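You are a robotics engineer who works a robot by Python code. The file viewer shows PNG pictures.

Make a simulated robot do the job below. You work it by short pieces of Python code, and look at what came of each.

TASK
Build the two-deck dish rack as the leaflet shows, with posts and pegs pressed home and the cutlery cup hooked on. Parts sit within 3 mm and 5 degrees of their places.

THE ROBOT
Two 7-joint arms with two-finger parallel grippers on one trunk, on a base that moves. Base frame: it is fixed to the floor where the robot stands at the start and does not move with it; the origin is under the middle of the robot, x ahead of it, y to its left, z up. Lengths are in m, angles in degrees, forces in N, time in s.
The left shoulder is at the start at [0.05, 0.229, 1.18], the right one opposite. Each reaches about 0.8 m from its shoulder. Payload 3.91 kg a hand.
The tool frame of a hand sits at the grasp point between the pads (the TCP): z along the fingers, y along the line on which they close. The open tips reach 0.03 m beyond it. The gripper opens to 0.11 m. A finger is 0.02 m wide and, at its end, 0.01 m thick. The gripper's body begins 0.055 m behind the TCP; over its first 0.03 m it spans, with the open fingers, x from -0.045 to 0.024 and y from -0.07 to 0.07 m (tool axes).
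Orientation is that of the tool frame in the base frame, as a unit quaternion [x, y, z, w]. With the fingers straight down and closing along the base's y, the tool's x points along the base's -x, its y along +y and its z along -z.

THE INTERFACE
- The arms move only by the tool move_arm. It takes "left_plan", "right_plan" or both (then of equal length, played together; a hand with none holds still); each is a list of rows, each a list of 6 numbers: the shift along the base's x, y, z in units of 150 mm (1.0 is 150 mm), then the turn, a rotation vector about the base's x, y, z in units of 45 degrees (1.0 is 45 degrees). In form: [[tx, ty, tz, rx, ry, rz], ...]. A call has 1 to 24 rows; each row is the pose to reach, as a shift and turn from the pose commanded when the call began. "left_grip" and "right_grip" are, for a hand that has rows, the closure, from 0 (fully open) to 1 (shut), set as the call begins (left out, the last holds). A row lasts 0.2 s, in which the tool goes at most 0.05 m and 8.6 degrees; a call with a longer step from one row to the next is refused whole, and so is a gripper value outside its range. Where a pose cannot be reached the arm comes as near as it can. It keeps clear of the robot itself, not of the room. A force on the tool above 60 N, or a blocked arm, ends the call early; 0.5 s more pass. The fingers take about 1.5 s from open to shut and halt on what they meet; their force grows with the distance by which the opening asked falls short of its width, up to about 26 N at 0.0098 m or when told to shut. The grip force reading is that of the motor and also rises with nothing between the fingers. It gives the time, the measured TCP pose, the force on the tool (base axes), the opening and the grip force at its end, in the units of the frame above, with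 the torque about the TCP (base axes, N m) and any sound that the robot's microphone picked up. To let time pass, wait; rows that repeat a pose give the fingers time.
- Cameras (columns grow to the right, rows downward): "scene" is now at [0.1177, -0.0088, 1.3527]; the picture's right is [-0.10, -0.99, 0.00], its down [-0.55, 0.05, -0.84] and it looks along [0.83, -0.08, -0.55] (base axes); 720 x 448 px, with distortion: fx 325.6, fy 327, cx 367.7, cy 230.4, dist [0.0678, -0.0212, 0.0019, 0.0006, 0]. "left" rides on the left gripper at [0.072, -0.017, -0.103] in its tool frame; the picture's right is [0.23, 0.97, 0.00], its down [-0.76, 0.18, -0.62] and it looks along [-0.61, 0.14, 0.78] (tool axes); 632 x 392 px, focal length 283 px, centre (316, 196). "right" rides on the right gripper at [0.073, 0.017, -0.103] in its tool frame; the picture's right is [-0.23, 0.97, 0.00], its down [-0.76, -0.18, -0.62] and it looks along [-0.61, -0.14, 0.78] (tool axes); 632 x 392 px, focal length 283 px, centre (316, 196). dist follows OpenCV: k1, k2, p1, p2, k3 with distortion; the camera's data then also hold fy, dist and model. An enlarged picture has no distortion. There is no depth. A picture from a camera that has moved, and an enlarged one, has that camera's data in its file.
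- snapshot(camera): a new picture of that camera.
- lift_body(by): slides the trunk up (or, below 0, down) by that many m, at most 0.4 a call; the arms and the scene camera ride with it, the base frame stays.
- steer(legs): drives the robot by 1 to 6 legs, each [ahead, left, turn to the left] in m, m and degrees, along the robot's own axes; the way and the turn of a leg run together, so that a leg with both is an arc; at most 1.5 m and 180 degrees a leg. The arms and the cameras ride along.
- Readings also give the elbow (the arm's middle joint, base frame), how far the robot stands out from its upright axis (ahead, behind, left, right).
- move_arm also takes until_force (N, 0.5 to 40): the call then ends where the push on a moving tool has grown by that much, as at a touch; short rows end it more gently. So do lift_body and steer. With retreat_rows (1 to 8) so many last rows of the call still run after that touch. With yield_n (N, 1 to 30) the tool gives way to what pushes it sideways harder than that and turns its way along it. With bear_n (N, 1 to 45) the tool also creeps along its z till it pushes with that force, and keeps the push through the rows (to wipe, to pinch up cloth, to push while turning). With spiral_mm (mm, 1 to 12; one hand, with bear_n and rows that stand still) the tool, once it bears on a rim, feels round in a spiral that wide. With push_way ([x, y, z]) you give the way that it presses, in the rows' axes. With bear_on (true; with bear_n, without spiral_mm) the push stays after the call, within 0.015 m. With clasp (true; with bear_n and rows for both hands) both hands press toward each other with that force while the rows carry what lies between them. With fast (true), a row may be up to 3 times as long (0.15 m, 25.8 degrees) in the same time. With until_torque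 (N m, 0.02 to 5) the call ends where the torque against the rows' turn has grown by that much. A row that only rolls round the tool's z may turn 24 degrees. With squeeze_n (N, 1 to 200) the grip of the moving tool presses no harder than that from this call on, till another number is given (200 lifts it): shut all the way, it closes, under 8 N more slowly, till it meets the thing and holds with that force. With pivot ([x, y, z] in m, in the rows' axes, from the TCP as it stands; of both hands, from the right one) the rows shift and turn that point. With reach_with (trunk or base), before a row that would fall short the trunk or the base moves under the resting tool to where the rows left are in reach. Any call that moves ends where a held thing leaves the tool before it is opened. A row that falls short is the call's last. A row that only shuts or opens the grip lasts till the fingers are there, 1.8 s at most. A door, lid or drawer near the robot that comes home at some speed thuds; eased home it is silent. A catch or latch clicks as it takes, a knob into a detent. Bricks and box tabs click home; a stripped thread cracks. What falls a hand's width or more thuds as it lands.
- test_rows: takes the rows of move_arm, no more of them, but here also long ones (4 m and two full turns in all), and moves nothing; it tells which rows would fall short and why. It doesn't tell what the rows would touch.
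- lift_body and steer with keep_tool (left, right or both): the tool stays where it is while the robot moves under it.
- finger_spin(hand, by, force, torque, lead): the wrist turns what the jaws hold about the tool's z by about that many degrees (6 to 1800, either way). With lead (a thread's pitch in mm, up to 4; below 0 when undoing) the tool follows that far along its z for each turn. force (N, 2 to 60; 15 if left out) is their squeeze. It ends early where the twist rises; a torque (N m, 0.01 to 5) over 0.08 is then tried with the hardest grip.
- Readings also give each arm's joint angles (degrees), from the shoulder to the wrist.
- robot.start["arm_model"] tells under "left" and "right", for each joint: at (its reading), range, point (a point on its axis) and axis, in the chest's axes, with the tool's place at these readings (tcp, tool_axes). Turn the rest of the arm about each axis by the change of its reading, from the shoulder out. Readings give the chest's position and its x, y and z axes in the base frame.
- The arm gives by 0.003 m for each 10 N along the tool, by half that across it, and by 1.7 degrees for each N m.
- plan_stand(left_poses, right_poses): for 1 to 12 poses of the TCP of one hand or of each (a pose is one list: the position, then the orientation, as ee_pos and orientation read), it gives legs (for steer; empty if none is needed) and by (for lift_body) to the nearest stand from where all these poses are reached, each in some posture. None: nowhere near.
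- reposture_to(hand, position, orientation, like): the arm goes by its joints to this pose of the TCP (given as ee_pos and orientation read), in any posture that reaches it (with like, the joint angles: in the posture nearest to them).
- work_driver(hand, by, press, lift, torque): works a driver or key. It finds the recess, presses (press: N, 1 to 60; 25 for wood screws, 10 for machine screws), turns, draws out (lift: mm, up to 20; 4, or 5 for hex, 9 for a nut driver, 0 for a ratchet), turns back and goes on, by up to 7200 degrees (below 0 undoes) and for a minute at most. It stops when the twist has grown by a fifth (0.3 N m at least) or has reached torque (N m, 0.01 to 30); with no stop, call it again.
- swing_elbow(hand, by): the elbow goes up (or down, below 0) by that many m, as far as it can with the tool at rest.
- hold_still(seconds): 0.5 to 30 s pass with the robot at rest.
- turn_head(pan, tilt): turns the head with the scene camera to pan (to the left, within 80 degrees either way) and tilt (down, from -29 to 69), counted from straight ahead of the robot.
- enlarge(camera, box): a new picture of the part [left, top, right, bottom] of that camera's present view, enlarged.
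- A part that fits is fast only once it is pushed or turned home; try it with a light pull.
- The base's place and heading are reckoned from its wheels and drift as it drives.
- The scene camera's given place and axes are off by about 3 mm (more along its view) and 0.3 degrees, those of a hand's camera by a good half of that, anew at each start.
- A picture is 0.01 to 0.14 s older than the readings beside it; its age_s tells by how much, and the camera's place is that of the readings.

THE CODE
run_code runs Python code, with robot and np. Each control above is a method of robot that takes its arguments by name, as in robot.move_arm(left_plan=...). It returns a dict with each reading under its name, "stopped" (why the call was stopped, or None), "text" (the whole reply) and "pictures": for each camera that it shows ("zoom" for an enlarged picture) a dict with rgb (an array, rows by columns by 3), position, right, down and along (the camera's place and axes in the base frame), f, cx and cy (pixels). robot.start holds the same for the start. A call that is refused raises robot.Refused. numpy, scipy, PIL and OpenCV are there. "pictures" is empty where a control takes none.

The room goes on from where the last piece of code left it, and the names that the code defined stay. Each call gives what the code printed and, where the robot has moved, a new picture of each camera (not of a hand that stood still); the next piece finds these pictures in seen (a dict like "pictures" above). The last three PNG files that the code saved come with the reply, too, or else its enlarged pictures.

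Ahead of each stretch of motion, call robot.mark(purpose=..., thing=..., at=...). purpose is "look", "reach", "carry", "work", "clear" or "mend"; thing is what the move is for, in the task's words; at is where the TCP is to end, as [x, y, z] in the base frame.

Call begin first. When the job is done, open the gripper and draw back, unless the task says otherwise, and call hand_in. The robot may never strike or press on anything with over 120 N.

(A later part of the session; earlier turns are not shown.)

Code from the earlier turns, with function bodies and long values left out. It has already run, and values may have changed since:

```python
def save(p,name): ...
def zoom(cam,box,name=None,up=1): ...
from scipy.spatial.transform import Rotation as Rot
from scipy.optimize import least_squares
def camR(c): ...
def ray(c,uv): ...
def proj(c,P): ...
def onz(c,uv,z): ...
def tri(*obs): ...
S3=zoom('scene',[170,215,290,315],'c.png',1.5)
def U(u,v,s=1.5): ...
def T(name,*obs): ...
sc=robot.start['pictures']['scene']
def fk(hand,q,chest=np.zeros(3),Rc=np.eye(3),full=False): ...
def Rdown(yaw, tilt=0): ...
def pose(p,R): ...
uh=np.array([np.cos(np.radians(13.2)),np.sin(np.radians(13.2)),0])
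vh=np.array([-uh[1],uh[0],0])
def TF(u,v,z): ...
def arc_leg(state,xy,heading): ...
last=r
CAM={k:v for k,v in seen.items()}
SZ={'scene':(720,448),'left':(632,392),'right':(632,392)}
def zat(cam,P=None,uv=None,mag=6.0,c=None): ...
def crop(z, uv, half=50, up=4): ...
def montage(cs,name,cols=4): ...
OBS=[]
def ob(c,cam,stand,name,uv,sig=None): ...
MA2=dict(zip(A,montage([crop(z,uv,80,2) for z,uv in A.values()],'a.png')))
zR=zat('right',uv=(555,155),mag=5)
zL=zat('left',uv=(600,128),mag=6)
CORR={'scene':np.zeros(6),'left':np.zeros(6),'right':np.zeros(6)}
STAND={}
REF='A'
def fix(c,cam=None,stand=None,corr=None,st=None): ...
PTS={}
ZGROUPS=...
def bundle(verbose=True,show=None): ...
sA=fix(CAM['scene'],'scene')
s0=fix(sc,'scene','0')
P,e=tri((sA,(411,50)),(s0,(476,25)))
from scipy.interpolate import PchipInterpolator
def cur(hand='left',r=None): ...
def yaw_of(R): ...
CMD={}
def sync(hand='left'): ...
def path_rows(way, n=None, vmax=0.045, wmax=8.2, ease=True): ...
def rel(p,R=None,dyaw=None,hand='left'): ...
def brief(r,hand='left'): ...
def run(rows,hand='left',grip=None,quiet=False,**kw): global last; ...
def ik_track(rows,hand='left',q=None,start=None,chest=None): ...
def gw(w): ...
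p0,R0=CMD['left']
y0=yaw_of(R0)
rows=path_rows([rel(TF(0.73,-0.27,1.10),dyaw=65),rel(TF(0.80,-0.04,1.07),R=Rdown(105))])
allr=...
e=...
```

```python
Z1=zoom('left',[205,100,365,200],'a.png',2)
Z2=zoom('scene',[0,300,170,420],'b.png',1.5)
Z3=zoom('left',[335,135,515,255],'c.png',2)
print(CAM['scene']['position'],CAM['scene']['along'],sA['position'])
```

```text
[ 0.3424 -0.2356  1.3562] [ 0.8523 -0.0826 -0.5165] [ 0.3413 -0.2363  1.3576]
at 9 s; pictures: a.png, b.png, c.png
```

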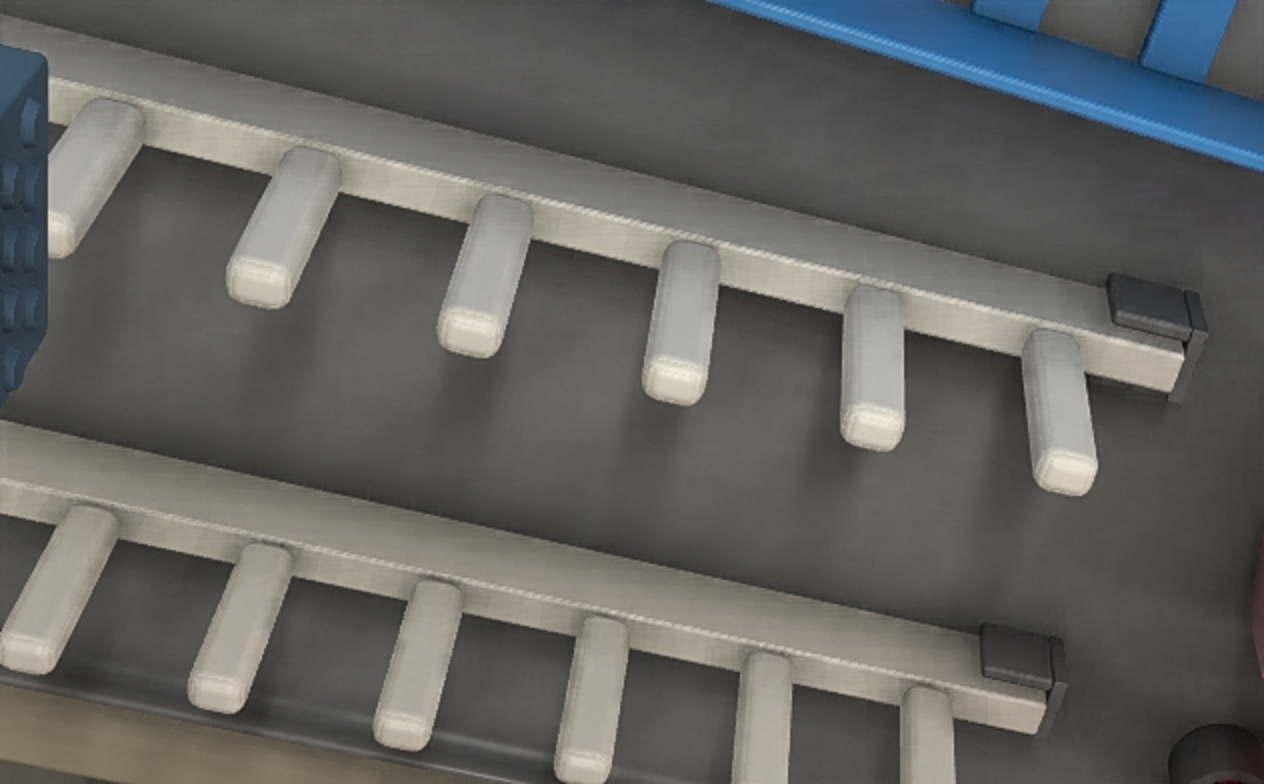

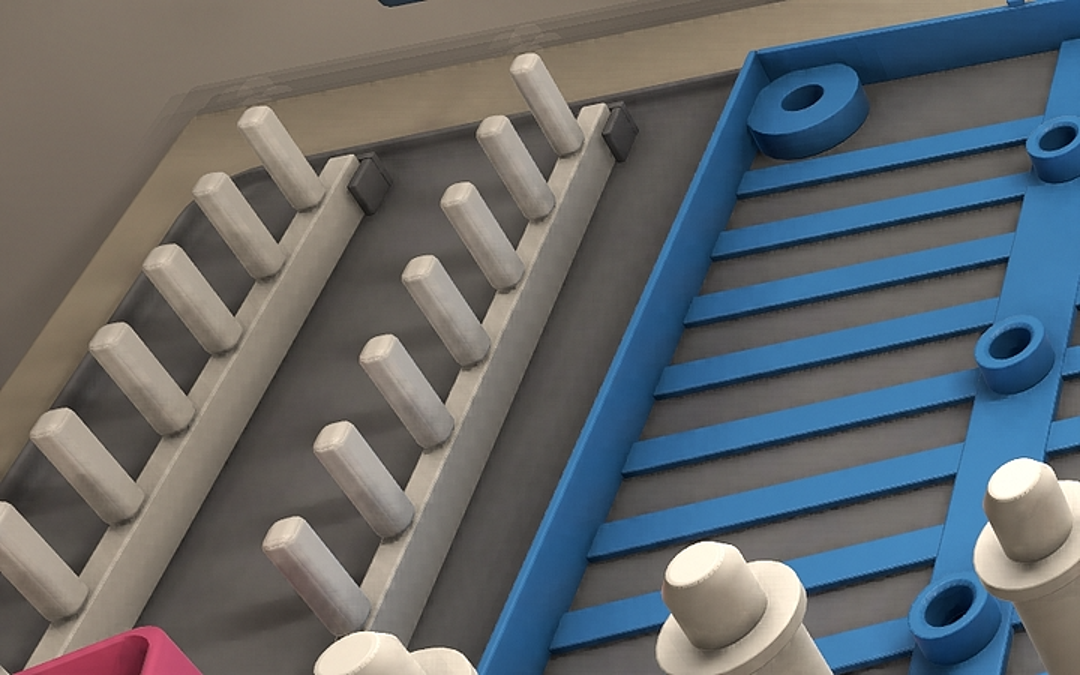

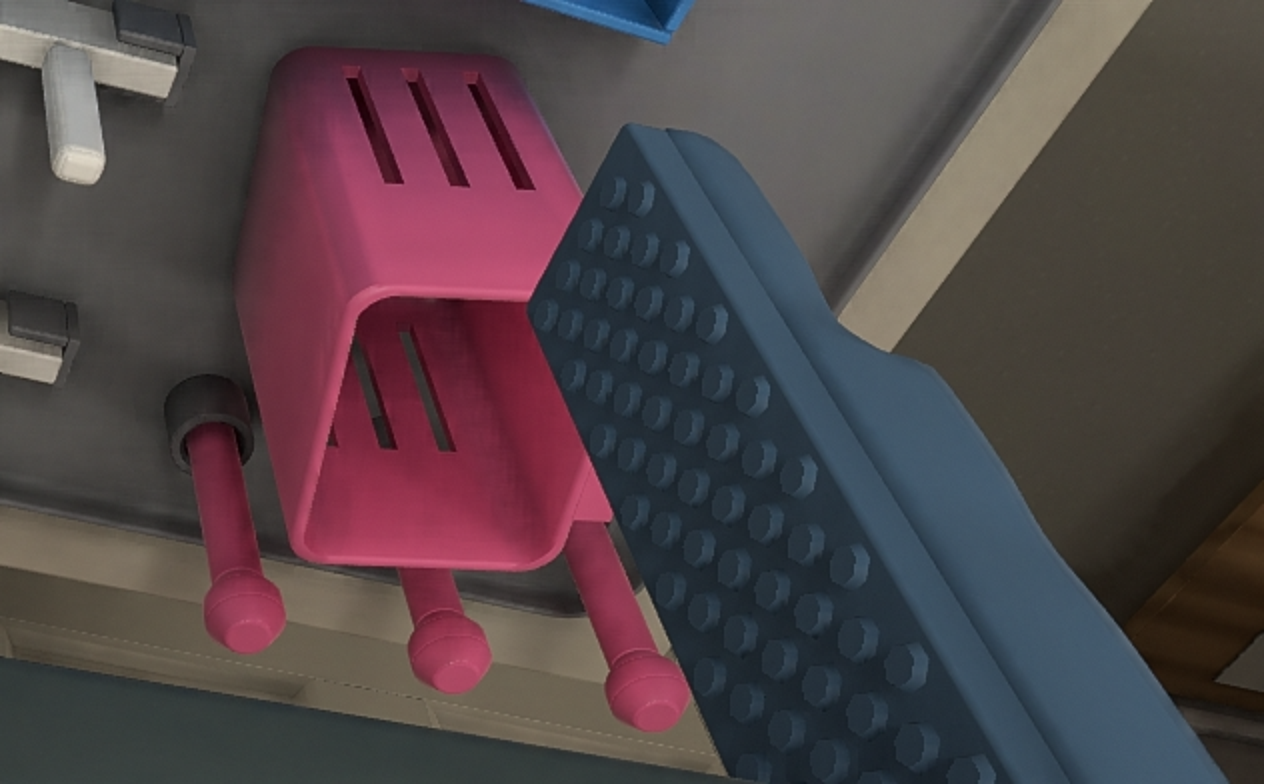

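```python
for i,uv in zip(range(1,6),[(1065,471),(873,427),(674,381),(470,332),(257,283)]): ob(Z1,'left','A',f'c2t{i}',U(*uv,2))
for i,uv in zip(range(3,7),[(583,764),(402,728),(216,691),(27,652)]): ob(Z1,'left','A',f'c1t{i}',U(*uv,2))
for i,uv in zip(range(1,8),[(283,531),(333,434),(378,346),(419,267),(458,193),(493,125),(526,62)]): ob(Z2,'scene','A',f'c2t{i}',U(*uv),.0006)
for i,uv in zip(range(3,8),[(51,421),(109,335),(161,256),(210,183),(255,115)]): ob(Z2,'scene','A',f'c1t{i}',U(*uv),.0006)
for i,uv in zip(range(3,8),[(319,327),(327,272),(334,222),(341,174),(347,130)]): ob(S3,'scene','0',f'c1t{i}',U(*uv),.0009)
for i,uv in zip(range(3,8),[(565,281),(565,229),(565,181),(564,136),(564,93)]): ob(S3,'scene','0',f'c2t{i}',U(*uv),.0009)
ob(Z2,'scene','A','dFL',U(802,97),.0006)
for k,uv in {'peg3':(247,635),'peg2':(456,676),'peg1':(658,715)}.items(): ob(Z3,'left','A',k,U(*uv,2),.0006)
ZGROUPS[-1]=[f'c{j}t{i}' for j in(1,2) for i in range(1,8)]
A={k:(lambda z:(z,proj(z,PTS[k])))(zat('left',PTS[k],mag=4)) for k in ('dFL','dNL','ds1','post1')}
MB2=dict(zip(A,montage([crop(z,uv,80,2) for z,uv in A.values()],'a.png')))
bundle()
```

```text
rms 0.6805144487940095
scene [-0.1908 -1.937   0.3128] [ 0.1183 -0.3155 -0.0104] sd [0.7507 1.168  0.8563]
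left [-1.1362 -0.1571  1.6122] [-0.1209  0.2119  0.0292] sd [0.481  0.8148 1.0508]
right [-1.6449  0.6606  3.1893] [0.0999 0.2097 0.0268] sd [1.1264 1.0127 1.5436]
stand 0 [0.3976 2.7803] 0.03858710068815423
FL [ 0.845  -0.1946  0.8282] [0.6 0.3 1.4]
FR [ 0.9331 -0.4832  0.8282] [0.8 0.6 1.4]
NL [ 0.653  -0.253   0.8282] [0.5 0.3 1.4]
NR [ 0.7406 -0.542   0.8282] [0.8 0.7 1.4]
c1t1 [0.6929 0.3094 0.8654] [0.7 0.5 1.3]
c1t2 [0.7237 0.3166 0.8654] [0.7 0.6 1.3]
c1t3 [0.7549 0.3229 0.8654] [0.5 0.5 1.3]
c1t4 [0.786  0.3302 0.8654] [0.5 0.5 1.3]
c1t5 [0.8171 0.3376 0.8654] [0.5 0.6 1.3]
c1t6 [0.848  0.3446 0.8655] [0.5 0.6 1.3]
c1t7 [0.8797 0.3519 0.8654] [0.8 0.8 1.3]
c2t1 [0.711  0.2312 0.8654] [0.4 0.3 1.3]
c2t2 [0.7419 0.2383 0.8655] [0.4 0.3 1.3]
c2t3 [0.773  0.2455 0.8655] [0.4 0.4 1.3]
c2t4 [0.8039 0.2526 0.8655] [0.4 0.4 1.3]
c2t5 [0.8353 0.26   0.8655] [0.4 0.5 1.3]
c2t6 [0.8666 0.2667 0.8654] [0.7 0.7 1.3]
c2t7 [0.8979 0.2737 0.8654] [0.8 0.7 1.3]
cFLe [ 0.7954 -0.2392  0.8165] [0.5 0.3 1.3]
cFLf [ 0.8056 -0.2522  0.8165] [0.5 0.3 1.3]
cFLn [ 0.7942 -0.2557  0.8165] [0.5 0.3 1.3]
cFRe [ 0.8665 -0.4734  0.8165] [0.6 0.5 1.3]
cFRf [ 0.868  -0.4567  0.8165] [0.6 0.5 1.3]
cFRn [ 0.8564 -0.4605  0.8165] [0.6 0.5 1.3]
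cNLe [ 0.7187 -0.2623  0.8165] [0.4 0.3 1.3]
cNLf [ 0.7291 -0.2755  0.8164] [0.4 0.3 1.3]
cNLn [ 0.7178 -0.2789  0.8164] [0.4 0.3 1.3]
cNRe [ 0.7899 -0.4968  0.8165] [0.5 0.5 1.3]
cNRf [ 0.7911 -0.4804  0.8165] [0.5 0.5 1.3]
cNRn [ 0.7799 -0.4838  0.8165] [0.5 0.5 1.3]
dFL [0.9244 0.2082 0.814 ] [1.1 0.9 1.5]
dFR [0.9612 0.0107 0.814 ] [0.8 0.6 1.5]
dNL [0.6294 0.1526 0.814 ] [0.8 0.4 1.5]
ds1 [0.7005 0.0637 0.8198] [0.5 0.3 1.4]
ds2 [0.7941 0.0811 0.8198] [0.7 0.5 1.4]
ds3 [0.8877 0.0983 0.8198] [0.8 0.6 1.4]
peg1 [0.5248 0.2853 0.8832] [0.6 0.4 1.3]
peg2 [0.5735 0.2967 0.883 ] [0.6 0.4 1.3]
peg3 [0.6225 0.3077 0.8831] [0.5 0.4 1.3]
post1 [0.572 0.061 1.014] [0.6 0.4 1.3]
post2 [0.5845 0.0068 1.014 ] [0.5 0.4 1.3]
post3 [ 0.5968 -0.0472  1.0142] [0.5 0.3 1.3]
post4 [ 0.6095 -0.1008  1.0139] [0.5 0.3 1.3]
at 9 s; pictures: a.png
```

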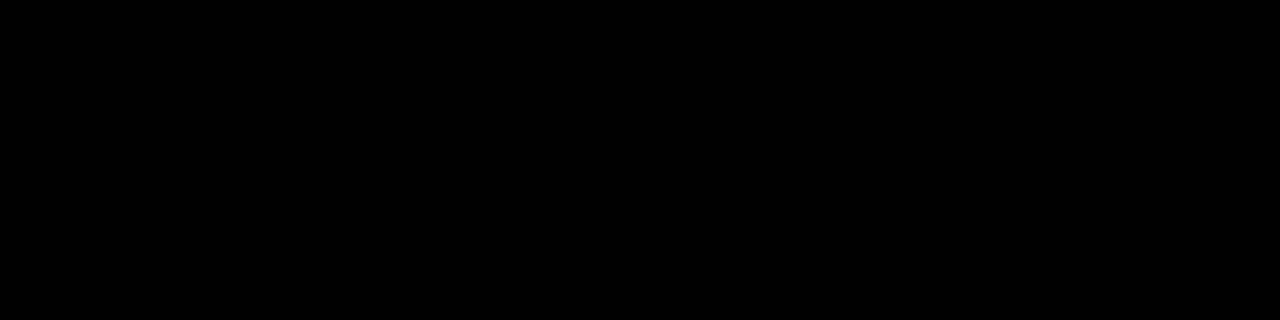

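```python
CT={}
def camnow(cam):
    if CT.get(cam)!=last['t']:
        CAM[cam]=robot.snapshot(camera=cam)['pictures'][cam];CT[cam]=last['t']
    return CAM[cam]
def zat(cam,P=None,uv=None,mag=6.0):
    c=camnow(cam)
    if uv is None: uv=proj(fix(c,cam),P)
    W,H=SZ[cam];w=W/mag;h=H/mag
    l=float(np.clip(uv[0]-w/2,0,W-w));t=float(np.clip(uv[1]-h/2,0,H-h))
    z=robot.enlarge(camera=cam,box=[int(round(l)),int(round(t)),int(round(l+w)),int(round(t+h))])['pictures']['zoom']
    z['cam']=cam
    return z
def zc(cam,P,half=80,up=2,mag=6):
    z=zat(cam,P,mag=mag);return crop(z,proj(fix(z),P),half,up)
ks=('dFL','dNL','ds1','post1')
MB2=dict(zip(ks,montage([zc('left',PTS[k],mag=4) for k in ks],'a.png')))
g=PTS['c2t4'].copy()
rows=path_rows([rel([0.800,0.235,0.985],R=Rdown(165)),rel([g[0],g[1],0.915],R=Rdown(192.8))]);print(len(rows))
r=run(rows,grip=gw(0.034))
```

```text
13
t 12.4 stopped: None | pos [0.8043 0.2529 0.9151] yaw -167.26 z-axis [-0.0024  0.0038 -1.    ] 
  F [-0.5, 0.5, 0.9] M [0.0, 0.01, 0.0] w 0.0337 gf 0.1 
  q [99.9, 102.9, -110.1, 73.3, -89.2, 79.4, 15.1] elbow [0.5087, 0.2454, 1.1619] chest [0.2273, -0.2112, 1.1764]
  > left joints allow a turn about the tool's z of: [180.0, -150.0]
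at 12 s; pictures: scene, left, a.png
```

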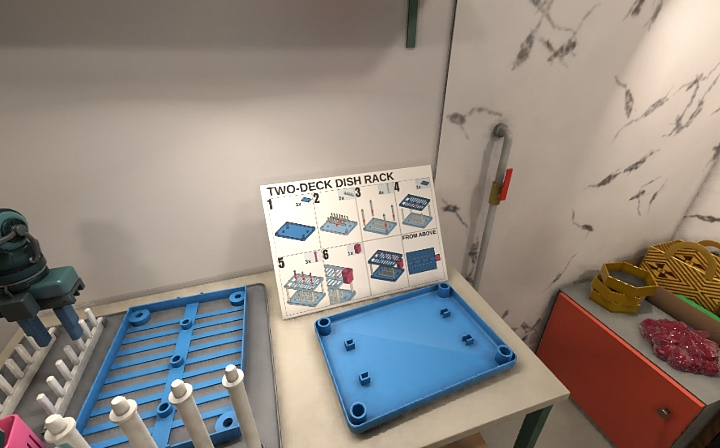

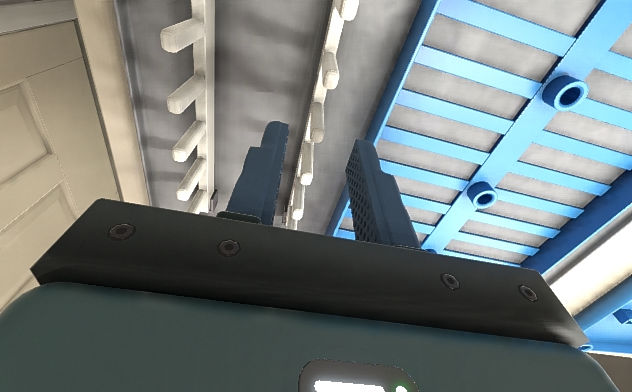

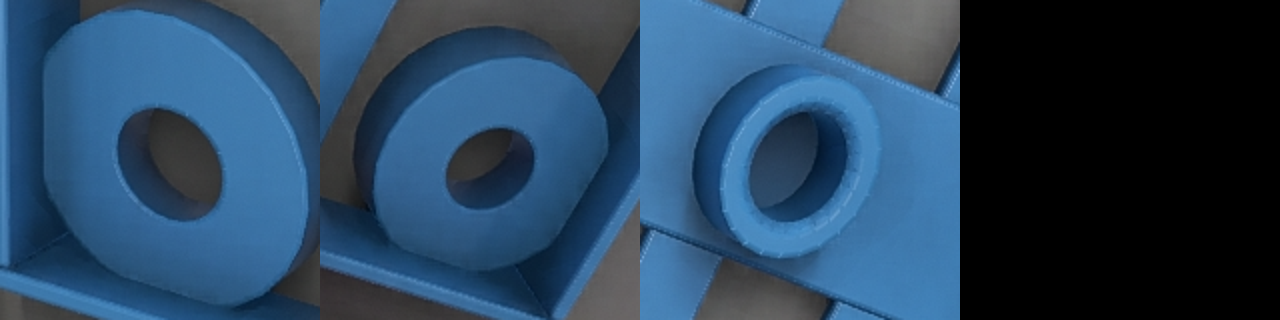

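```python
ob(MB2['dFL'],'left','A','dFL',(170.5,164));ob(MB2['dNL'],'left','A','dNL',(490.5,167.5));ob(MB2['ds1'],'left','A','ds1',(802,167))
ks=('c2t5','c2t4','c2t3','c2t2','c1t5','c1t4','c1t3','c1t2','ds2','ds1','c2t1')
MC=dict(zip(ks,montage([zc('left',PTS[k],half=80,up=2,mag=4) for k in ks],'a.png')))
Z4=zoom('left',[230,80,410,240],'b.png',2)
print(last['left_orientation'],camR(camnow('left')))
```

```text
[0.994, 0.111, -0.001, -0.002] [[ 0.437  -0.8995 -0.0029]
 [-0.7021 -0.3431  0.624 ]
 [-0.5623 -0.2706 -0.7814]]
at 12 s; pictures: a.png, b.png
```

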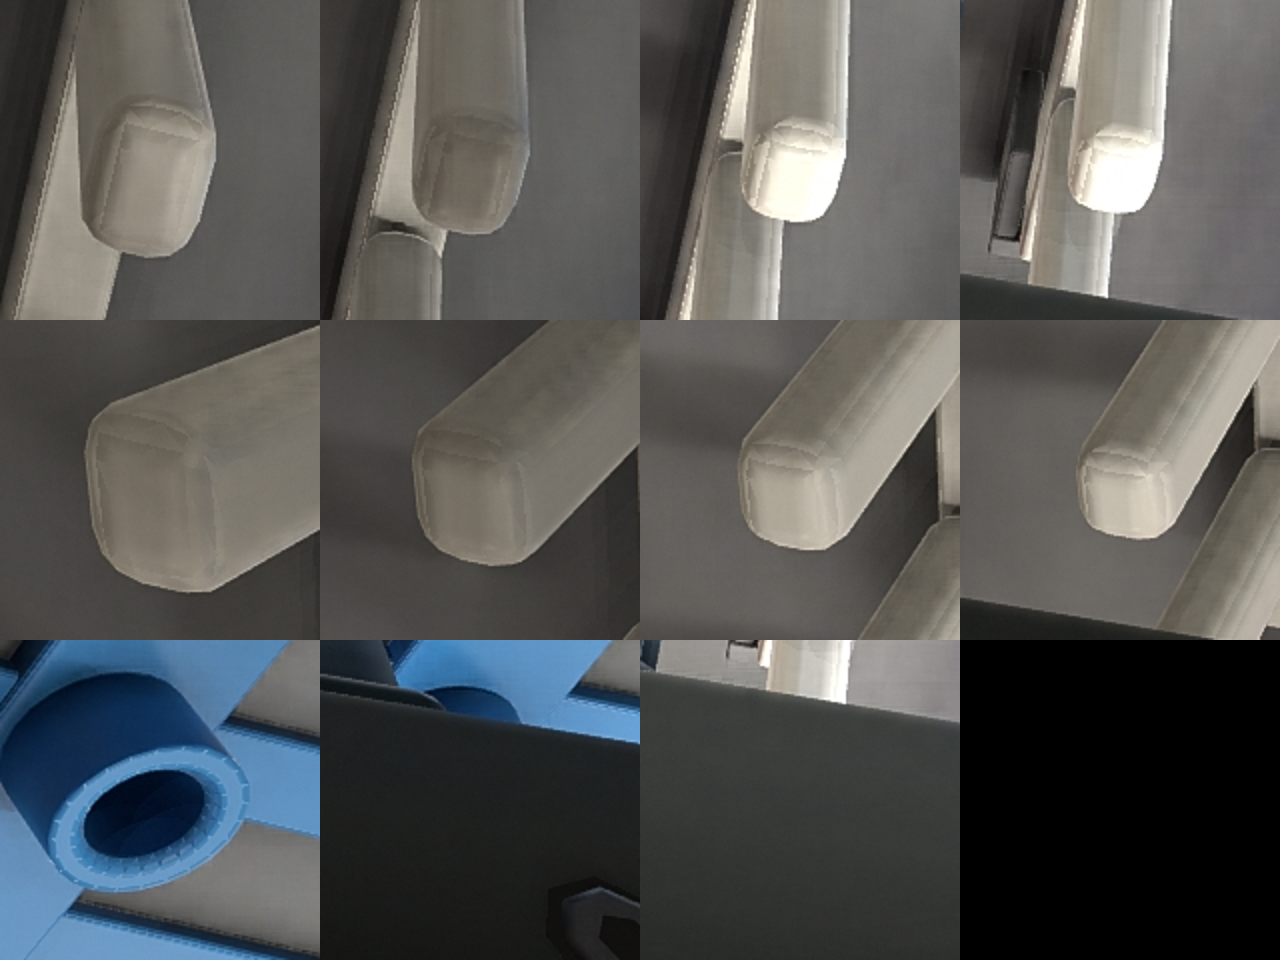

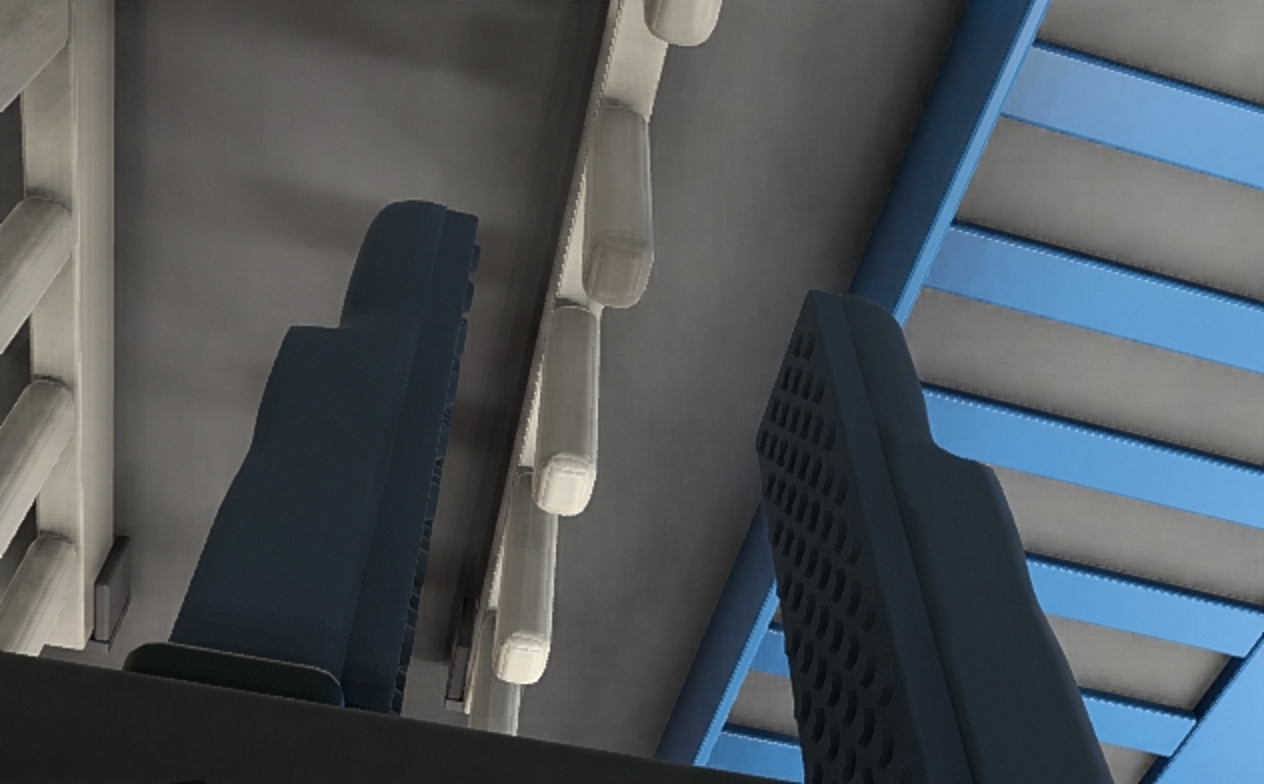

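```python
for k,uv in {'c2t5':(152,184),'c2t4':(471,182),'c2t3':(795,179),'c2t2':(1116,177),'c1t5':(140,507),'c1t4':(461,505),'c1t3':(786,503),'c1t2':(1122,501),'ds2':(148,819)}.items(): ob(MC[k],'left','A',k,uv,.0012)
bundle(show=['NL','FL','FR','NR','cFLe','cFRe','cNLe','cNRe','c2t1','c2t4','c2t7','c1t1','c1t4','c1t7','ds2','post1','peg1'])
# tool pose from the camera's data (finer than the quaternion)
c0=robot.start['pictures']['left']
Rtc=np.array([[0.2290,0.9734,0.0],[-0.7614,0.1791,-0.6230],[-0.6065,0.1427,0.7822]])
def tool_now():
    c=camnow('left');p,R=cur()
    return p,camR(c).T@Rtc
p,R=cur();c=camnow('left')
print('cam in tool',R.T@(c['position']-p),'\n',camR(c)@R)
print(tool_now()[1]-R)
for t,uv in [([.01,.01685,.03],(810,291)),([-.01,.01685,.03],(757,443)),([.01,-.01685,.03],(477,215))]:
    print(proj(Z4,p+R@t)*2,proj(fix(Z4,'left'),p+R@t)*2,uv)
for k in ('c2t5','c2t4','c2t3','c2t2'): print(k,R.T@(PTS[k]-p))
print('bar top edge',[onz(fix(Z4,'left'),U(*uv,2),z) for uv,z in [((470,712),0.82),((470,712),0.816)]])
```

```text
rms 0.8830403775429455
 outlier peg1 scene 0 [-3.9048  0.8787]
 outlier peg2 scene 0 [-3.5639  0.3093]
 outlier ds1 scene 0 [-3.4808 -0.9842]
 outlier c2t2 left 0 [-2.8926 -0.8667]
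 outlier c1t3 left A [0.1288 3.6938]
scene [-0.2737 -1.4177  0.6199] [ 0.0245 -0.2371  0.0555] sd [0.6022 1.1213 0.8249]
left [-0.4848 -0.7335  0.9071] [0.0223 0.1461 0.1249] sd [0.3204 0.8002 1.0149]
right [-0.6993  0.9324  3.0705] [0.1396 0.1058 0.0665] sd [0.8998 1.0491 1.4598]
stand 0 [0.3608 0.8784] 0.09788827033914385
NL [ 0.6527 -0.2526  0.8301] [0.5 0.3 1.4]
FL [ 0.8443 -0.1941  0.8301] [0.4 0.2 1.3]
FR [ 0.9329 -0.4817  0.83  ] [0.6 0.5 1.4]
NR [ 0.7408 -0.5405  0.8301] [0.6 0.5 1.4]
cFLe [ 0.7951 -0.2386  0.818 ] [0.3 0.2 1.3]
cFRe [ 0.8667 -0.4722  0.8179] [0.5 0.4 1.3]
cNLe [ 0.7186 -0.2618  0.818 ] [0.2 0.2 1.3]
cNRe [ 0.7902 -0.4957  0.818 ] [0.4 0.4 1.3]
c2t1 [0.7102 0.2306 0.8662] [0.2 0.2 1.3]
c2t4 [0.8031 0.2521 0.8663] [0.2 0.2 1.3]
c2t7 [0.8969 0.2737 0.8663] [0.7 0.6 1.3]
c1t1 [0.6918 0.309  0.8663] [0.5 0.4 1.3]
c1t4 [0.7849 0.33   0.8662] [0.2 0.3 1.3]
c1t7 [0.8785 0.3517 0.8663] [0.6 0.6 1.3]
ds2 [0.7931 0.0808 0.8213] [0.3 0.2 1.3]
post1 [0.5709 0.0604 1.015 ] [0.5 0.3 1.3]
peg1 [0.5236 0.2844 0.8839] [0.4 0.3 1.3]
cam in tool [ 0.0726 -0.0164 -0.1033] 
 [[ 0.2278  0.9737 -0.0015]
 [-0.7614  0.1772 -0.6236]
 [-0.6069  0.1432  0.7818]]
[[ 0.0003 -0.0012  0.    ]
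 [-0.0012 -0.0002 -0.0017]
 [-0.0003  0.0016  0.    ]]
[781.1456 289.234 ] [791.0079 294.2052] (810, 291)
[728.5308 443.3664] [737.2819 448.7816] (757, 443)
[466.4804 221.4575] [474.6163 225.6477] (477, 215)
c2t5 [0.031  0.0005 0.0487]
c2t4 [-0.0013  0.0008  0.0488]
c2t3 [-0.0331  0.0009  0.0487]
c2t2 [-0.0649  0.0011  0.0488]
bar top edge [array([0.684 , 0.2266, 0.82  ]), array([0.6802, 0.2254, 0.816 ])]
at 12 s; pictures: none, as the robot has not moved
```

```python
PRIOR={}
import inspect
def bundle(verbose=True,show=None):
    names=sorted({o['name'] for o in OBS});stands=sorted({o['stand'] for o in OBS}-{REF});cams=list(CORR)
    X0=[]
    for n in names:
        oo=[o for o in OBS if o['name']==n]
        if n in PRIOR: X0.append(PRIOR[n][0])
        elif n in PTS: X0.append(PTS[n])
        elif len(oo)>1: X0.append(tri(*[(o['c'],o['uv']) for o in oo])[0])
        else: X0.append(onz(oo[0]['c'],oo[0]['uv'],0.82))
    x0=np.concatenate([np.concatenate([CORR[c] for c in cams]),np.concatenate([STAND.get(s,np.zeros(3)) for s in stands]),np.ravel(X0)])
    idx={n:i for i,n in enumerate(names)}
    R0=np.array([camR(o['c']) for o in OBS]);P0=np.array([o['c']['position'] for o in OBS],float)
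    dirs=np.array([R0[i]@ray(o['c'],o['uv'])[1] for i,o in enumerate(OBS)]);xy=dirs[:,:2]/dirs[:,2:]
    ci=np.array([cams.index(o['cam']) for o in OBS]);si=np.array([stands.index(o['stand'])+1 if o['stand']!=REF else 0 for o in OBS]);pi=np.array([idx[o['name']] for o in OBS]);sg=np.array([o['sig'] for o in OBS])
    si[[o['name'] in PRIOR for o in OBS]]=0
    # each picture also gets a small turn of its own (noise of the readings)
    keys=[(o['cam'],)+tuple(np.round(o['c']['position'],4)) for o in OBS];uk=sorted(set(keys));vi=np.array([uk.index(k) for k in keys])
    nx=len(x0);x0=np.r_[x0,np.zeros(3*len(uk))]
    p0=np.array([0.23,-0.21,0])
    def unpack(x): return x[:18].reshape(3,6),np.vstack([np.zeros(3),x[18:18+3*len(stands)].reshape(-1,3)]),x[18+3*len(stands):nx].reshape(-1,3)
    def res(x):
        W,S,X=unpack(x);V=x[nx:].reshape(-1,3);s=S[si];Y=X[pi]-p0-np.c_[s[:,:2],np.zeros(len(s))]
        Y=Rot.from_rotvec(np.c_[np.zeros((len(s),2)),-s[:,2]]).apply(Y)+p0
        q=np.einsum('nij,nj->ni',R0,Y-P0)-W[ci,:3];q=Rot.from_rotvec(W[ci,3:]+V[vi]).apply(q)
        r=[((q[:,:2]/q[:,2:]-xy)/sg[:,None]).ravel()]
        for i,c in enumerate(cams):
            k=1 if c=='scene' else .6
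            r.append(W[i]/(k*np.array([.002,.002,.004,.004,.004,.004])))
        r.append((S[1:]/np.array([.01,.01,.015])).ravel());r.append(V.ravel()/0.001)
        for g in ZGROUPS:
            ii=[idx[n] for n in g if n in idx]
            if len(ii)>1: r.append((X[ii,2]-X[ii,2].mean())/0.0002)
        for n,(P,s_) in PRIOR.items(): r.append((X[idx[n]]-P)/s_)
        return np.concatenate(r)
    sol=least_squares(res,x0,loss='soft_l1',f_scale=2,x_scale=0.001)
    W,S,X=unpack(sol.x);cov=np.linalg.pinv(sol.jac.T@sol.jac);sd=np.sqrt(np.diag(cov))
    for i,c in enumerate(cams): CORR[c]=W[i].copy()
    STAND.clear()
    for i,s in enumerate(stands): STAND[s]=S[i+1].copy()
    for n in names: PTS[n]=X[idx[n]].copy()
    if verbose:
        rr=sol.fun[:2*len(OBS)].reshape(-1,2);print('rms',np.sqrt((rr**2).mean()))
        for o,e in zip(OBS,rr):
            if np.linalg.norm(e)>3: print(' outlier',o['name'],o['cam'],o['stand'],e)
        for i,c in enumerate(cams): print(c,W[i,:3]*1000,np.degrees(W[i,3:]),'sd',sd[6*i:6*i+3]*1000)
        for s in stands: print('stand',s,STAND[s][:2]*1000,np.degrees(STAND[s][2]))
        for k,v in zip(uk,sol.x[nx:].reshape(-1,3)): print('  view',k[0],np.array(k[1:]),np.degrees(v).round(2))
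        SD=unpack(sd)[2]
        for n in (show or names): print(n,PTS[n],(SD[idx[n]]*1000).round(1))
for i,(t,uv) in enumerate([([.01,.01745,.03],(810,291)),([-.01,.01745,.03],(757,443)),([.01,-.01745,.03],(477,215))]):
    PRIOR[f'#f{i}']=(p+R@np.array(t),np.array([.0005,.0004,.001]));ob(Z4,'left','A',f'#f{i}',U(*uv,2),.001)
bundle(show=['NL','FL','FR','NR','cFLe','cFRe','cNLe','cNRe','c2t1','c2t4','c2t7','c1t1','c1t4','c1t7','ds2','post1','peg1'])
print(R.T@(PTS['c2t4']-p))
```

```text
rms 0.6799861010368577
 outlier ds1 scene 0 [-3.0199 -0.711 ]
scene [ 0.6667 -2.1462  0.3865] [ 0.0634 -0.1326  0.017 ] sd [0.7578 0.8518 0.8597]
left [-1.3218 -0.0092  0.7225] [-0.0782  0.0292  0.0769] sd [0.3132 0.4879 0.8221]
right [-0.7615  0.7707  1.8798] [0.1097 0.0901 0.0496] sd [0.9838 1.003  1.6761]
stand 0 [0.7648 1.9401] -0.006132220207253752
  view left [0.4161 0.1281 1.1992] [-0.06 -0.01 -0.04]
  view left [ 0.6499 -0.3204  1.1983] [-0.03 -0.06 -0.01]
  view left [0.8233 0.0798 1.1722] [0.14 0.01 0.12]
  view left [0.8718 0.2845 1.0184] [-0.02  0.06 -0.02]
  view right [ 0.3311 -0.2308  1.2077] [ 0.02 -0.   -0.  ]
  view right [ 0.3906 -0.5826  1.2072] [-0.01  0.02  0.01]
  view scene [ 0.1177 -0.0088  1.3527] [0.02 0.01 0.03]
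  view scene [ 0.3422 -0.2355  1.3538] [-0.03 -0.02  0.01]
  view scene [ 0.3424 -0.2356  1.3562] [ 0.01 -0.   -0.04]
NL [ 0.6527 -0.2521  0.8301] [0.6 0.4 1.1]
FL [ 0.8443 -0.1933  0.8302] [0.6 0.4 1. ]
FR [ 0.9325 -0.4808  0.8301] [1.  0.7 1.1]
NR [ 0.7406 -0.5398  0.8301] [0.9 0.7 1.1]
cFLe [ 0.7949 -0.238   0.8183] [0.5 0.3 1. ]
cFRe [ 0.8662 -0.4713  0.8183] [0.8 0.6 1. ]
cNLe [ 0.7183 -0.2613  0.8183] [0.4 0.4 1. ]
cNRe [ 0.7899 -0.4949  0.8183] [0.7 0.6 1. ]
c2t1 [0.7102 0.231  0.8671] [0.3 0.3 0.8]
c2t4 [0.803  0.2527 0.8673] [0.3 0.3 0.8]
c2t7 [0.8969 0.2743 0.8672] [0.7 0.6 0.9]
c1t1 [0.6919 0.309  0.8672] [0.6 0.5 0.9]
c1t4 [0.7847 0.3305 0.8671] [0.4 0.4 0.8]
c1t7 [0.8785 0.3524 0.8672] [0.7 0.7 0.9]
ds2 [0.7929 0.0816 0.8219] [0.3 0.3 0.9]
post1 [0.5716 0.0606 1.0152] [0.5 0.4 0.9]
peg1 [0.524  0.2843 0.8853] [0.5 0.5 0.9]
[-0.0013  0.0001  0.0478]
at 12 s; pictures: none, as the robot has not moved
```

```python
g=PTS['c2t4']
p,R=cur();dp=np.array([g[0],g[1],0.840])-p
rows=path_rows([np.r_[dp,0,0,0.1]],vmax=0.03)
r=run(rows)
r=run([[0,0,0,0,0,0]],grip=1.0)
```

```text
t 13.9 stopped: None | pos [0.8031 0.2532 0.8403] yaw -167.48 z-axis [-0.0024  0.0038 -1.    ] 
  F [0.9, -0.3, 0.2] M [0.0, 0.04, -0.03] w 0.0337 gf 0.0 
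  q [93.9, 97.2, -123.1, 68.2, -79.0, 63.0, 12.7] elbow [0.5323, 0.2321, 1.164] chest [0.2272, -0.2111, 1.1764]
  > left joints allow a turn about the tool's z of: [180.0, -160.0]
t 14.6 stopped: None | pos [0.8031 0.2533 0.8403] yaw -167.37 z-axis [-0.0024  0.0038 -1.    ] 
  F [-0.1, 0.5, -0.1] M [0.02, 0.02, 0.0] w 0.0079 gf 26.2 
  q [94.0, 97.2, -123.1, 68.2, -79.0, 63.0, 12.7] elbow [0.5323, 0.2321, 1.164] chest [0.2272, -0.2111, 1.1764]
  > left_mean force: [-0.32, 0.13, -0.29]
  > right_mean force: [-0.3, 0.27, 0.11]
  > left joints allow a turn about the tool's z of: [180.0, -160.0]
at 15 s; pictures: scene, left
```

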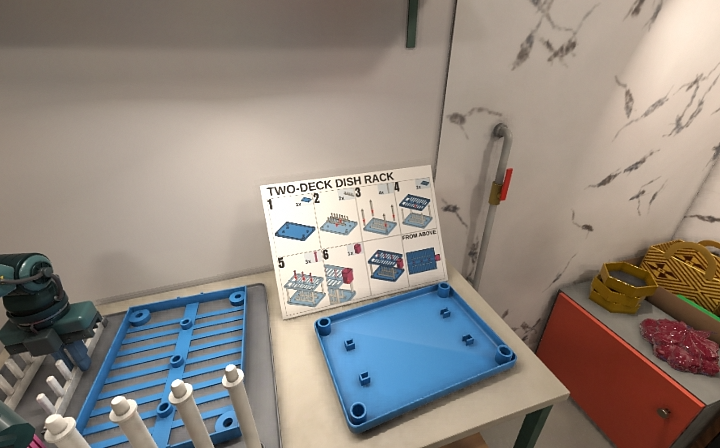

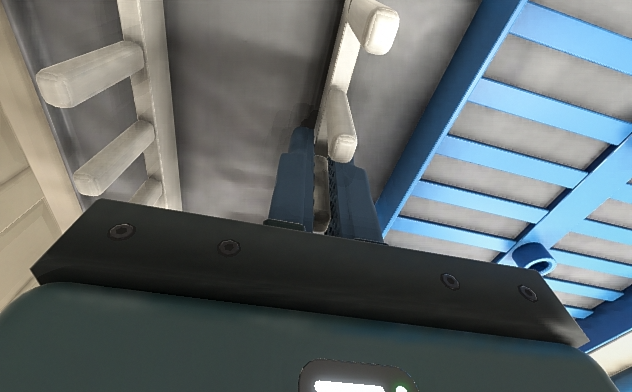

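```python
def slot(a,b):
    A,B=PTS[a],PTS[b];d=A-B;return (A+B)/2,np.degrees(np.arctan2(d[1],d[0]))
sF,hF=slot('cFLe','cFRe');sN,hN=slot('cNLe','cNRe');print(sF,hF,sN,hN)
GR=cur();p=CMD['left'][0]
way=[rel(p+[0,0,0.035],dyaw=0),rel(p+[0.0,-0.02,0.09],dyaw=-3),rel(TF(0.79,-0.14,0.955),R=Rdown(150)),rel(TF(0.74,-0.40,0.935),R=Rdown(113)),rel([sF[0],sF[1],0.873],R=Rdown(hF))]
rows=path_rows(way);print(len(rows))
tr=ik_track(rows)
for q,e,err in tr[::3]+tr[-1:]: print(q.round(0),e,round(err,4))
print(robot.test_rows(left_plan=rows.tolist())['text'])
assert min(e[2] for q,e,err in tr)>1.12 and len(rows)<=24
robot.mark(purpose='carry',thing='first comb',at=[sF[0],sF[1],0.843])
r=run(rows)
```

```text
[ 0.8306 -0.3547  0.8183] 106.99411081786084 [ 0.7541 -0.3781  0.8183] 107.04061648749297
19
[  95.   99. -119.   70.  -82.   67.   14.] [0.525  0.2372 1.1637] 0.0
[  99.  103. -104.   85.  -91.   84.   16.] [0.5075 0.245  1.1638] 0.0
[  99.   97. -104.   97.  -92.   85.   11.] [0.5367 0.2314 1.1688] 0.0
[  98.   82. -105.  102.  -90.   83.    8.] [0.6004 0.186  1.1796] 0.0
[  95.   62. -105.   96.  -89.   80.    4.] [0.6662 0.099  1.186 ] 0.0
[  90.   40. -104.   79.  -87.   77.   -1.] [ 0.6992 -0.0163  1.1724] 0.0
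[  84.   24. -103.   58.  -86.   74.   -7.] [ 0.6932 -0.0995  1.1436] 0.0
[  84.   24. -103.   58.  -86.   74.   -7.] [ 0.6932 -0.0995  1.1436] 0.0
every row is in reach
t 19.0 stopped: None | pos [ 0.8301 -0.354   0.8719] yaw 107.09 z-axis [-0.0056 -0.0008 -1.    ] 
  F [0.2, 0.5, -0.7] M [0.02, -0.01, 0.01] w 0.0078 gf 25.7 
  q [83.3, 24.4, -102.1, 58.2, -87.1, 74.2, -7.5] elbow [0.692, -0.1009, 1.1461] chest [0.2288, -0.2117, 1.1827]
  > left joints allow a turn about the tool's z of: [160.0, -180.0]
at 19 s; pictures: scene, left
```

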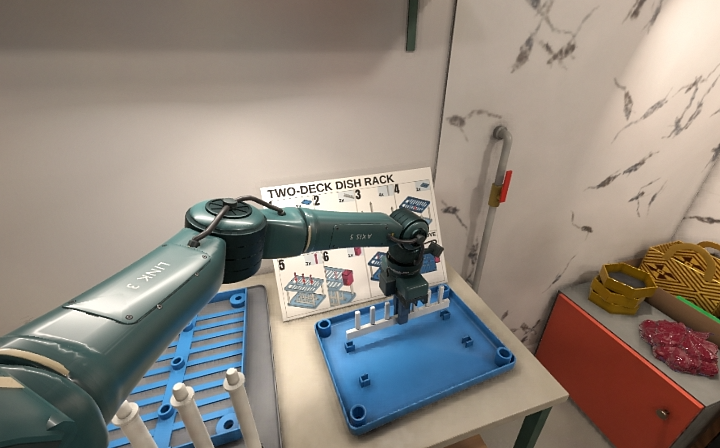

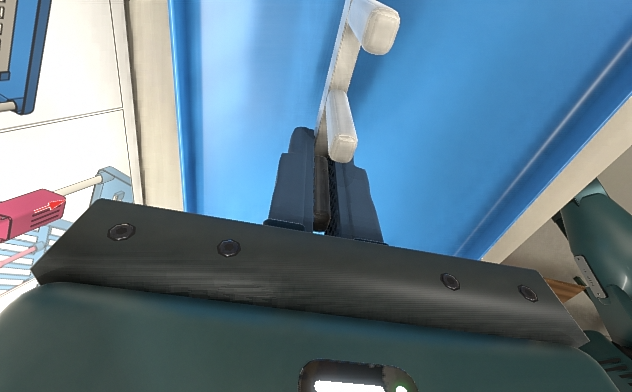

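```python
p,R=cur()
eL=p+R@[-0.12,0,0.036];eR=p+R@[0.12,0,0.036]
cs=[zc('scene',(eL+PTS['cFLe'])/2+[0,0,0.003],100,3),zc('scene',(eR+PTS['cFRe'])/2+[0,0,0.003],100,3)]
MD=montage(cs,'a.png',2)
zR=zat('right',(eR+PTS['cFRe'])/2,mag=6);cR=crop(zR,proj(fix(zR),(eR+PTS['cFRe'])/2),120,3);save(cR,'b.png')
for c,k,e in zip(MD,('cFL','cFR'),(eL,eR)):
    print(k,[proj(fix(c),PTS[k+s]).round(1) for s in 'enf'],proj(fix(c),e))
print([proj(fix(cR),PTS['cFR'+s]).round(1) for s in 'enf'])
```

```text
cFL [array([298.3, 371.2]), array([445. , 368.4]), array([407.9, 290.2])] [305.488  264.6371]
cFR [array([897.8, 365.4]), array([821.6, 431.3]), array([764.9, 366.2])] [898.0546 270.1751]
[array([277.7, 317.6]), array([402.6, 166.5]), array([487.4, 218.8])]
at 19 s; pictures: a.png, b.png
```

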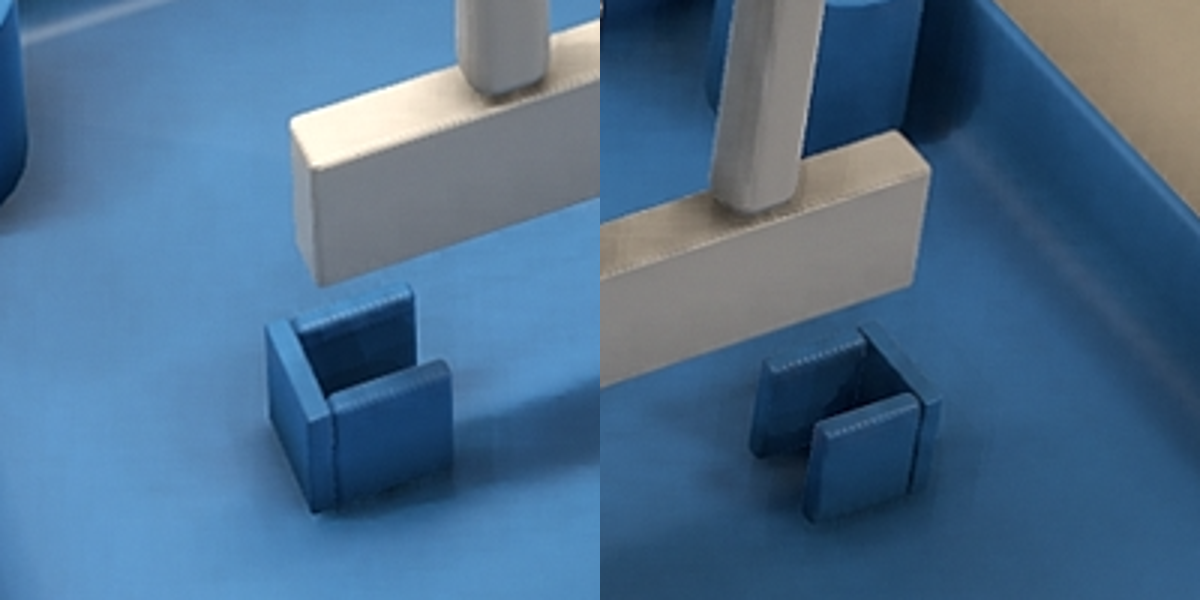

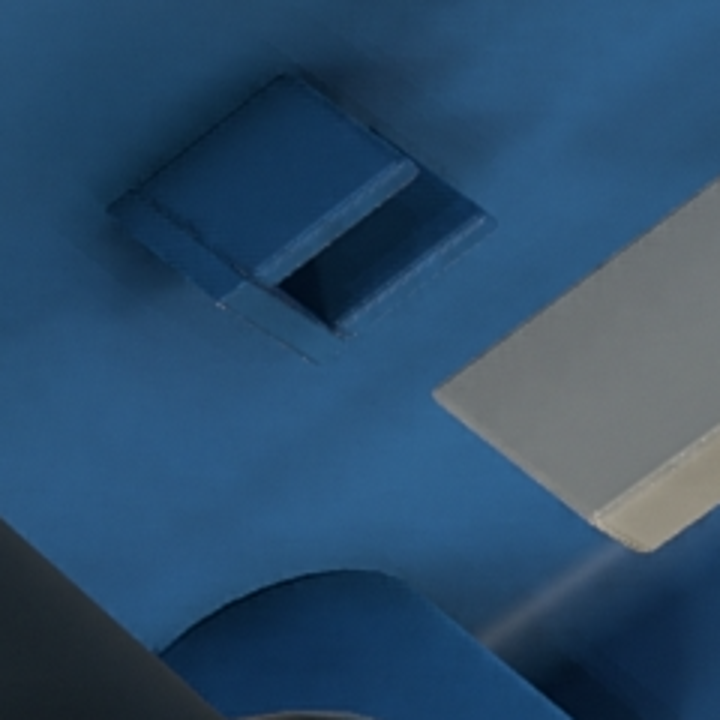

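```python
def fit_comb(obs,L=None,H=None,prior_y=0.0004):
    p,R=tool_now()
    def pts(x,s): # s=(end sign along tool x, side sign along tool y, 0 bottom/1 top)
        Rc=R@Rot.from_rotvec([0,x[3],x[4]]).as_matrix()
        return p+R@x[:3]+Rc@np.array([s[0]*x[5]/2,s[1]*0.004,-s[2]*x[6]])
    def res(x):
        r=[(proj(c,pts(x,s))-uv)/2.0 for c,s,uv in obs]
        r.append([x[1]/prior_y,x[4]/0.004,x[3]/0.02,(x[5]-(L or .24))/(.0001 if L else .002),(x[6]-(H or .02))/(.0001 if H else .003)])
        return np.concatenate(r)
    s=least_squares(res,[0,0,.038,0,0,.24,.02],x_scale=1e-3);x=s.x
    print('comb in tool',x[:3]*1000,'pitch,yaw',np.degrees(x[3:5]),'L,H',x[5:],'res',(s.fun*2).round(1)[:-5])
    return pts(x,(-1,0,0)),pts(x,(1,0,0)),x
def comb_err(eL,eR,a,b):
    c,h=slot(a,b);ax=np.array([np.cos(np.radians(h)),np.sin(np.radians(h)),0]);n=np.array([-ax[1],ax[0],0])
    m=(eL+eR)/2-c;d=eL-eR;dy=np.degrees(np.arctan2(d[1],d[0]))-h
    print('along %.2f across %.2f mm, yaw %.2f, bottom above clip L %.1f R %.1f'%(m@ax*1000,m@n*1000,dy,(eL[2]-c[2])*1000,(eR[2]-c[2])*1000))
    return m,dy
print('tool y',R[:,1])
a,b,c=fix(MD[0]),fix(MD[1]),fix(cR)
c['cx']+=5;c['cy']+=3.5
obs=[(a,(-1,-1,1),(290,120)),(a,(-1,1,1),(314,168)),(a,(-1,1,0),(318,288)),(a,(-1,-1,0),(296,241)),
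     (b,(1,-1,1),(895,127)),(b,(1,1,1),(932,166)),(b,(1,1,0),(914,286)),
     (c,(1,1,0),(430,395)),(c,(1,1,1),(594,520)),(c,(1,-1,1),(646,557))]
for py in (0.0004,0.005):
    eL,eR,x=fit_comb(obs,prior_y=py);m,dy=comb_err(eL,eR,'cFLe','cFRe')
```

```text
tool y [-0.9559 -0.2938  0.0056]
comb in tool [ 0.1327 -0.4381 35.9655] pitch,yaw [ 0.167  -0.2412] L,H [0.2397 0.0191] res [-0.9 -2.2 -0.3  2.2  1.7  2.9 -0.6 -3.   0.1  1.   1.3  3.7 -0.3 -0.4  0.2 -0.6 -1.3  2.1  2.4  0.5]
along 0.68 across 0.03 mm, yaw 0.21, bottom above clip L 17.4 R 17.9
comb in tool [ 0.3387 -0.977  36.575 ] pitch,yaw [ 0.3997 -0.0552] L,H [0.2394 0.0191] res [-1.1 -2.1 -0.7  2.3  1.9  2.6 -0.2 -3.2 -0.5  0.8  0.4  3.5 -0.6 -0.6 -0.6 -0.2 -1.1  2.   2.3  0.6]
along 0.47 across -0.50 mm, yaw 0.02, bottom above clip L 16.3 R 17.7
at 19 s; pictures: none, as the robot has not moved
```

```python
ax=np.array([np.cos(np.radians(hF)),np.sin(np.radians(hF)),0]);nn=np.array([-ax[1],ax[0],0])
d=-0.00055*ax+0.0002*nn
rows=[np.r_[(d*min(1,k/2)+[0,0,-z])/.15,0,0,-0.1/45*min(1,k/2)] for k,z in enumerate([0.005,0.010,0.015,0.019,0.023,0.027,0.030,0.033,0.036],1)]
r=run(rows,until_force=4)
```

```text
t 21.4 stopped: stopped in row 9 (left hand): the force on the tool changed by as much as was asked; the commanded pose now lies on the row's line, as far along as the tool got | pos [ 0.8302 -0.3554  0.8403] yaw 106.99 z-axis [-0.0032  0.0024 -1.    ] 
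  F [0.2, 0.2, 0.6] M [0.03, 0.01, -0.04] w 0.0078 gf 26.1 
  q [79.9, 22.5, -102.4, 54.2, -87.9, 71.4, -9.1] elbow [0.6902, -0.1067, 1.1259] chest [0.2287, -0.2118, 1.1827]
  > left joints allow a turn about the tool's z of: [160.0, -180.0]
  > stopped in row 9 (left hand): the force on the tool changed by as much as was asked; the commanded pose now lies on the row's line, as far along as the tool got
at 21 s; pictures: scene, left
```

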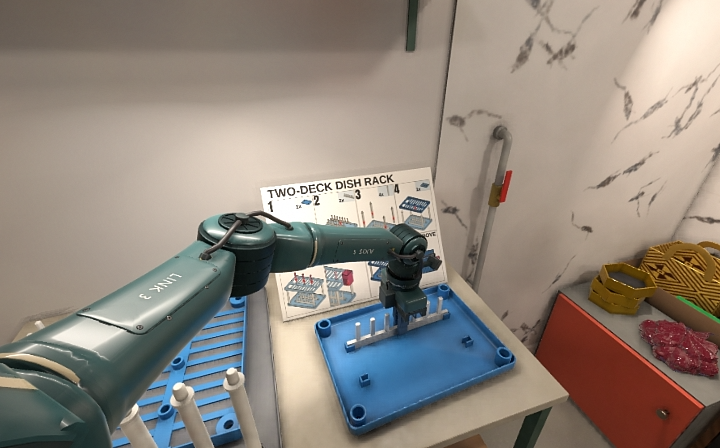

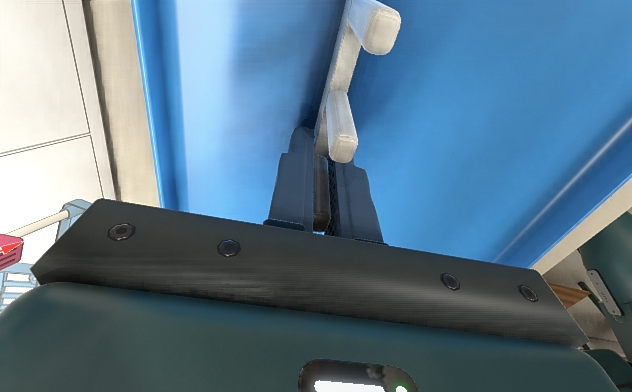

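```python
MD=montage([zc('scene',PTS['cFLe'],100,3),zc('scene',PTS['cFRe'],100,3)],'a.png',2)
```

```text
at 21 s; pictures: a.png
```

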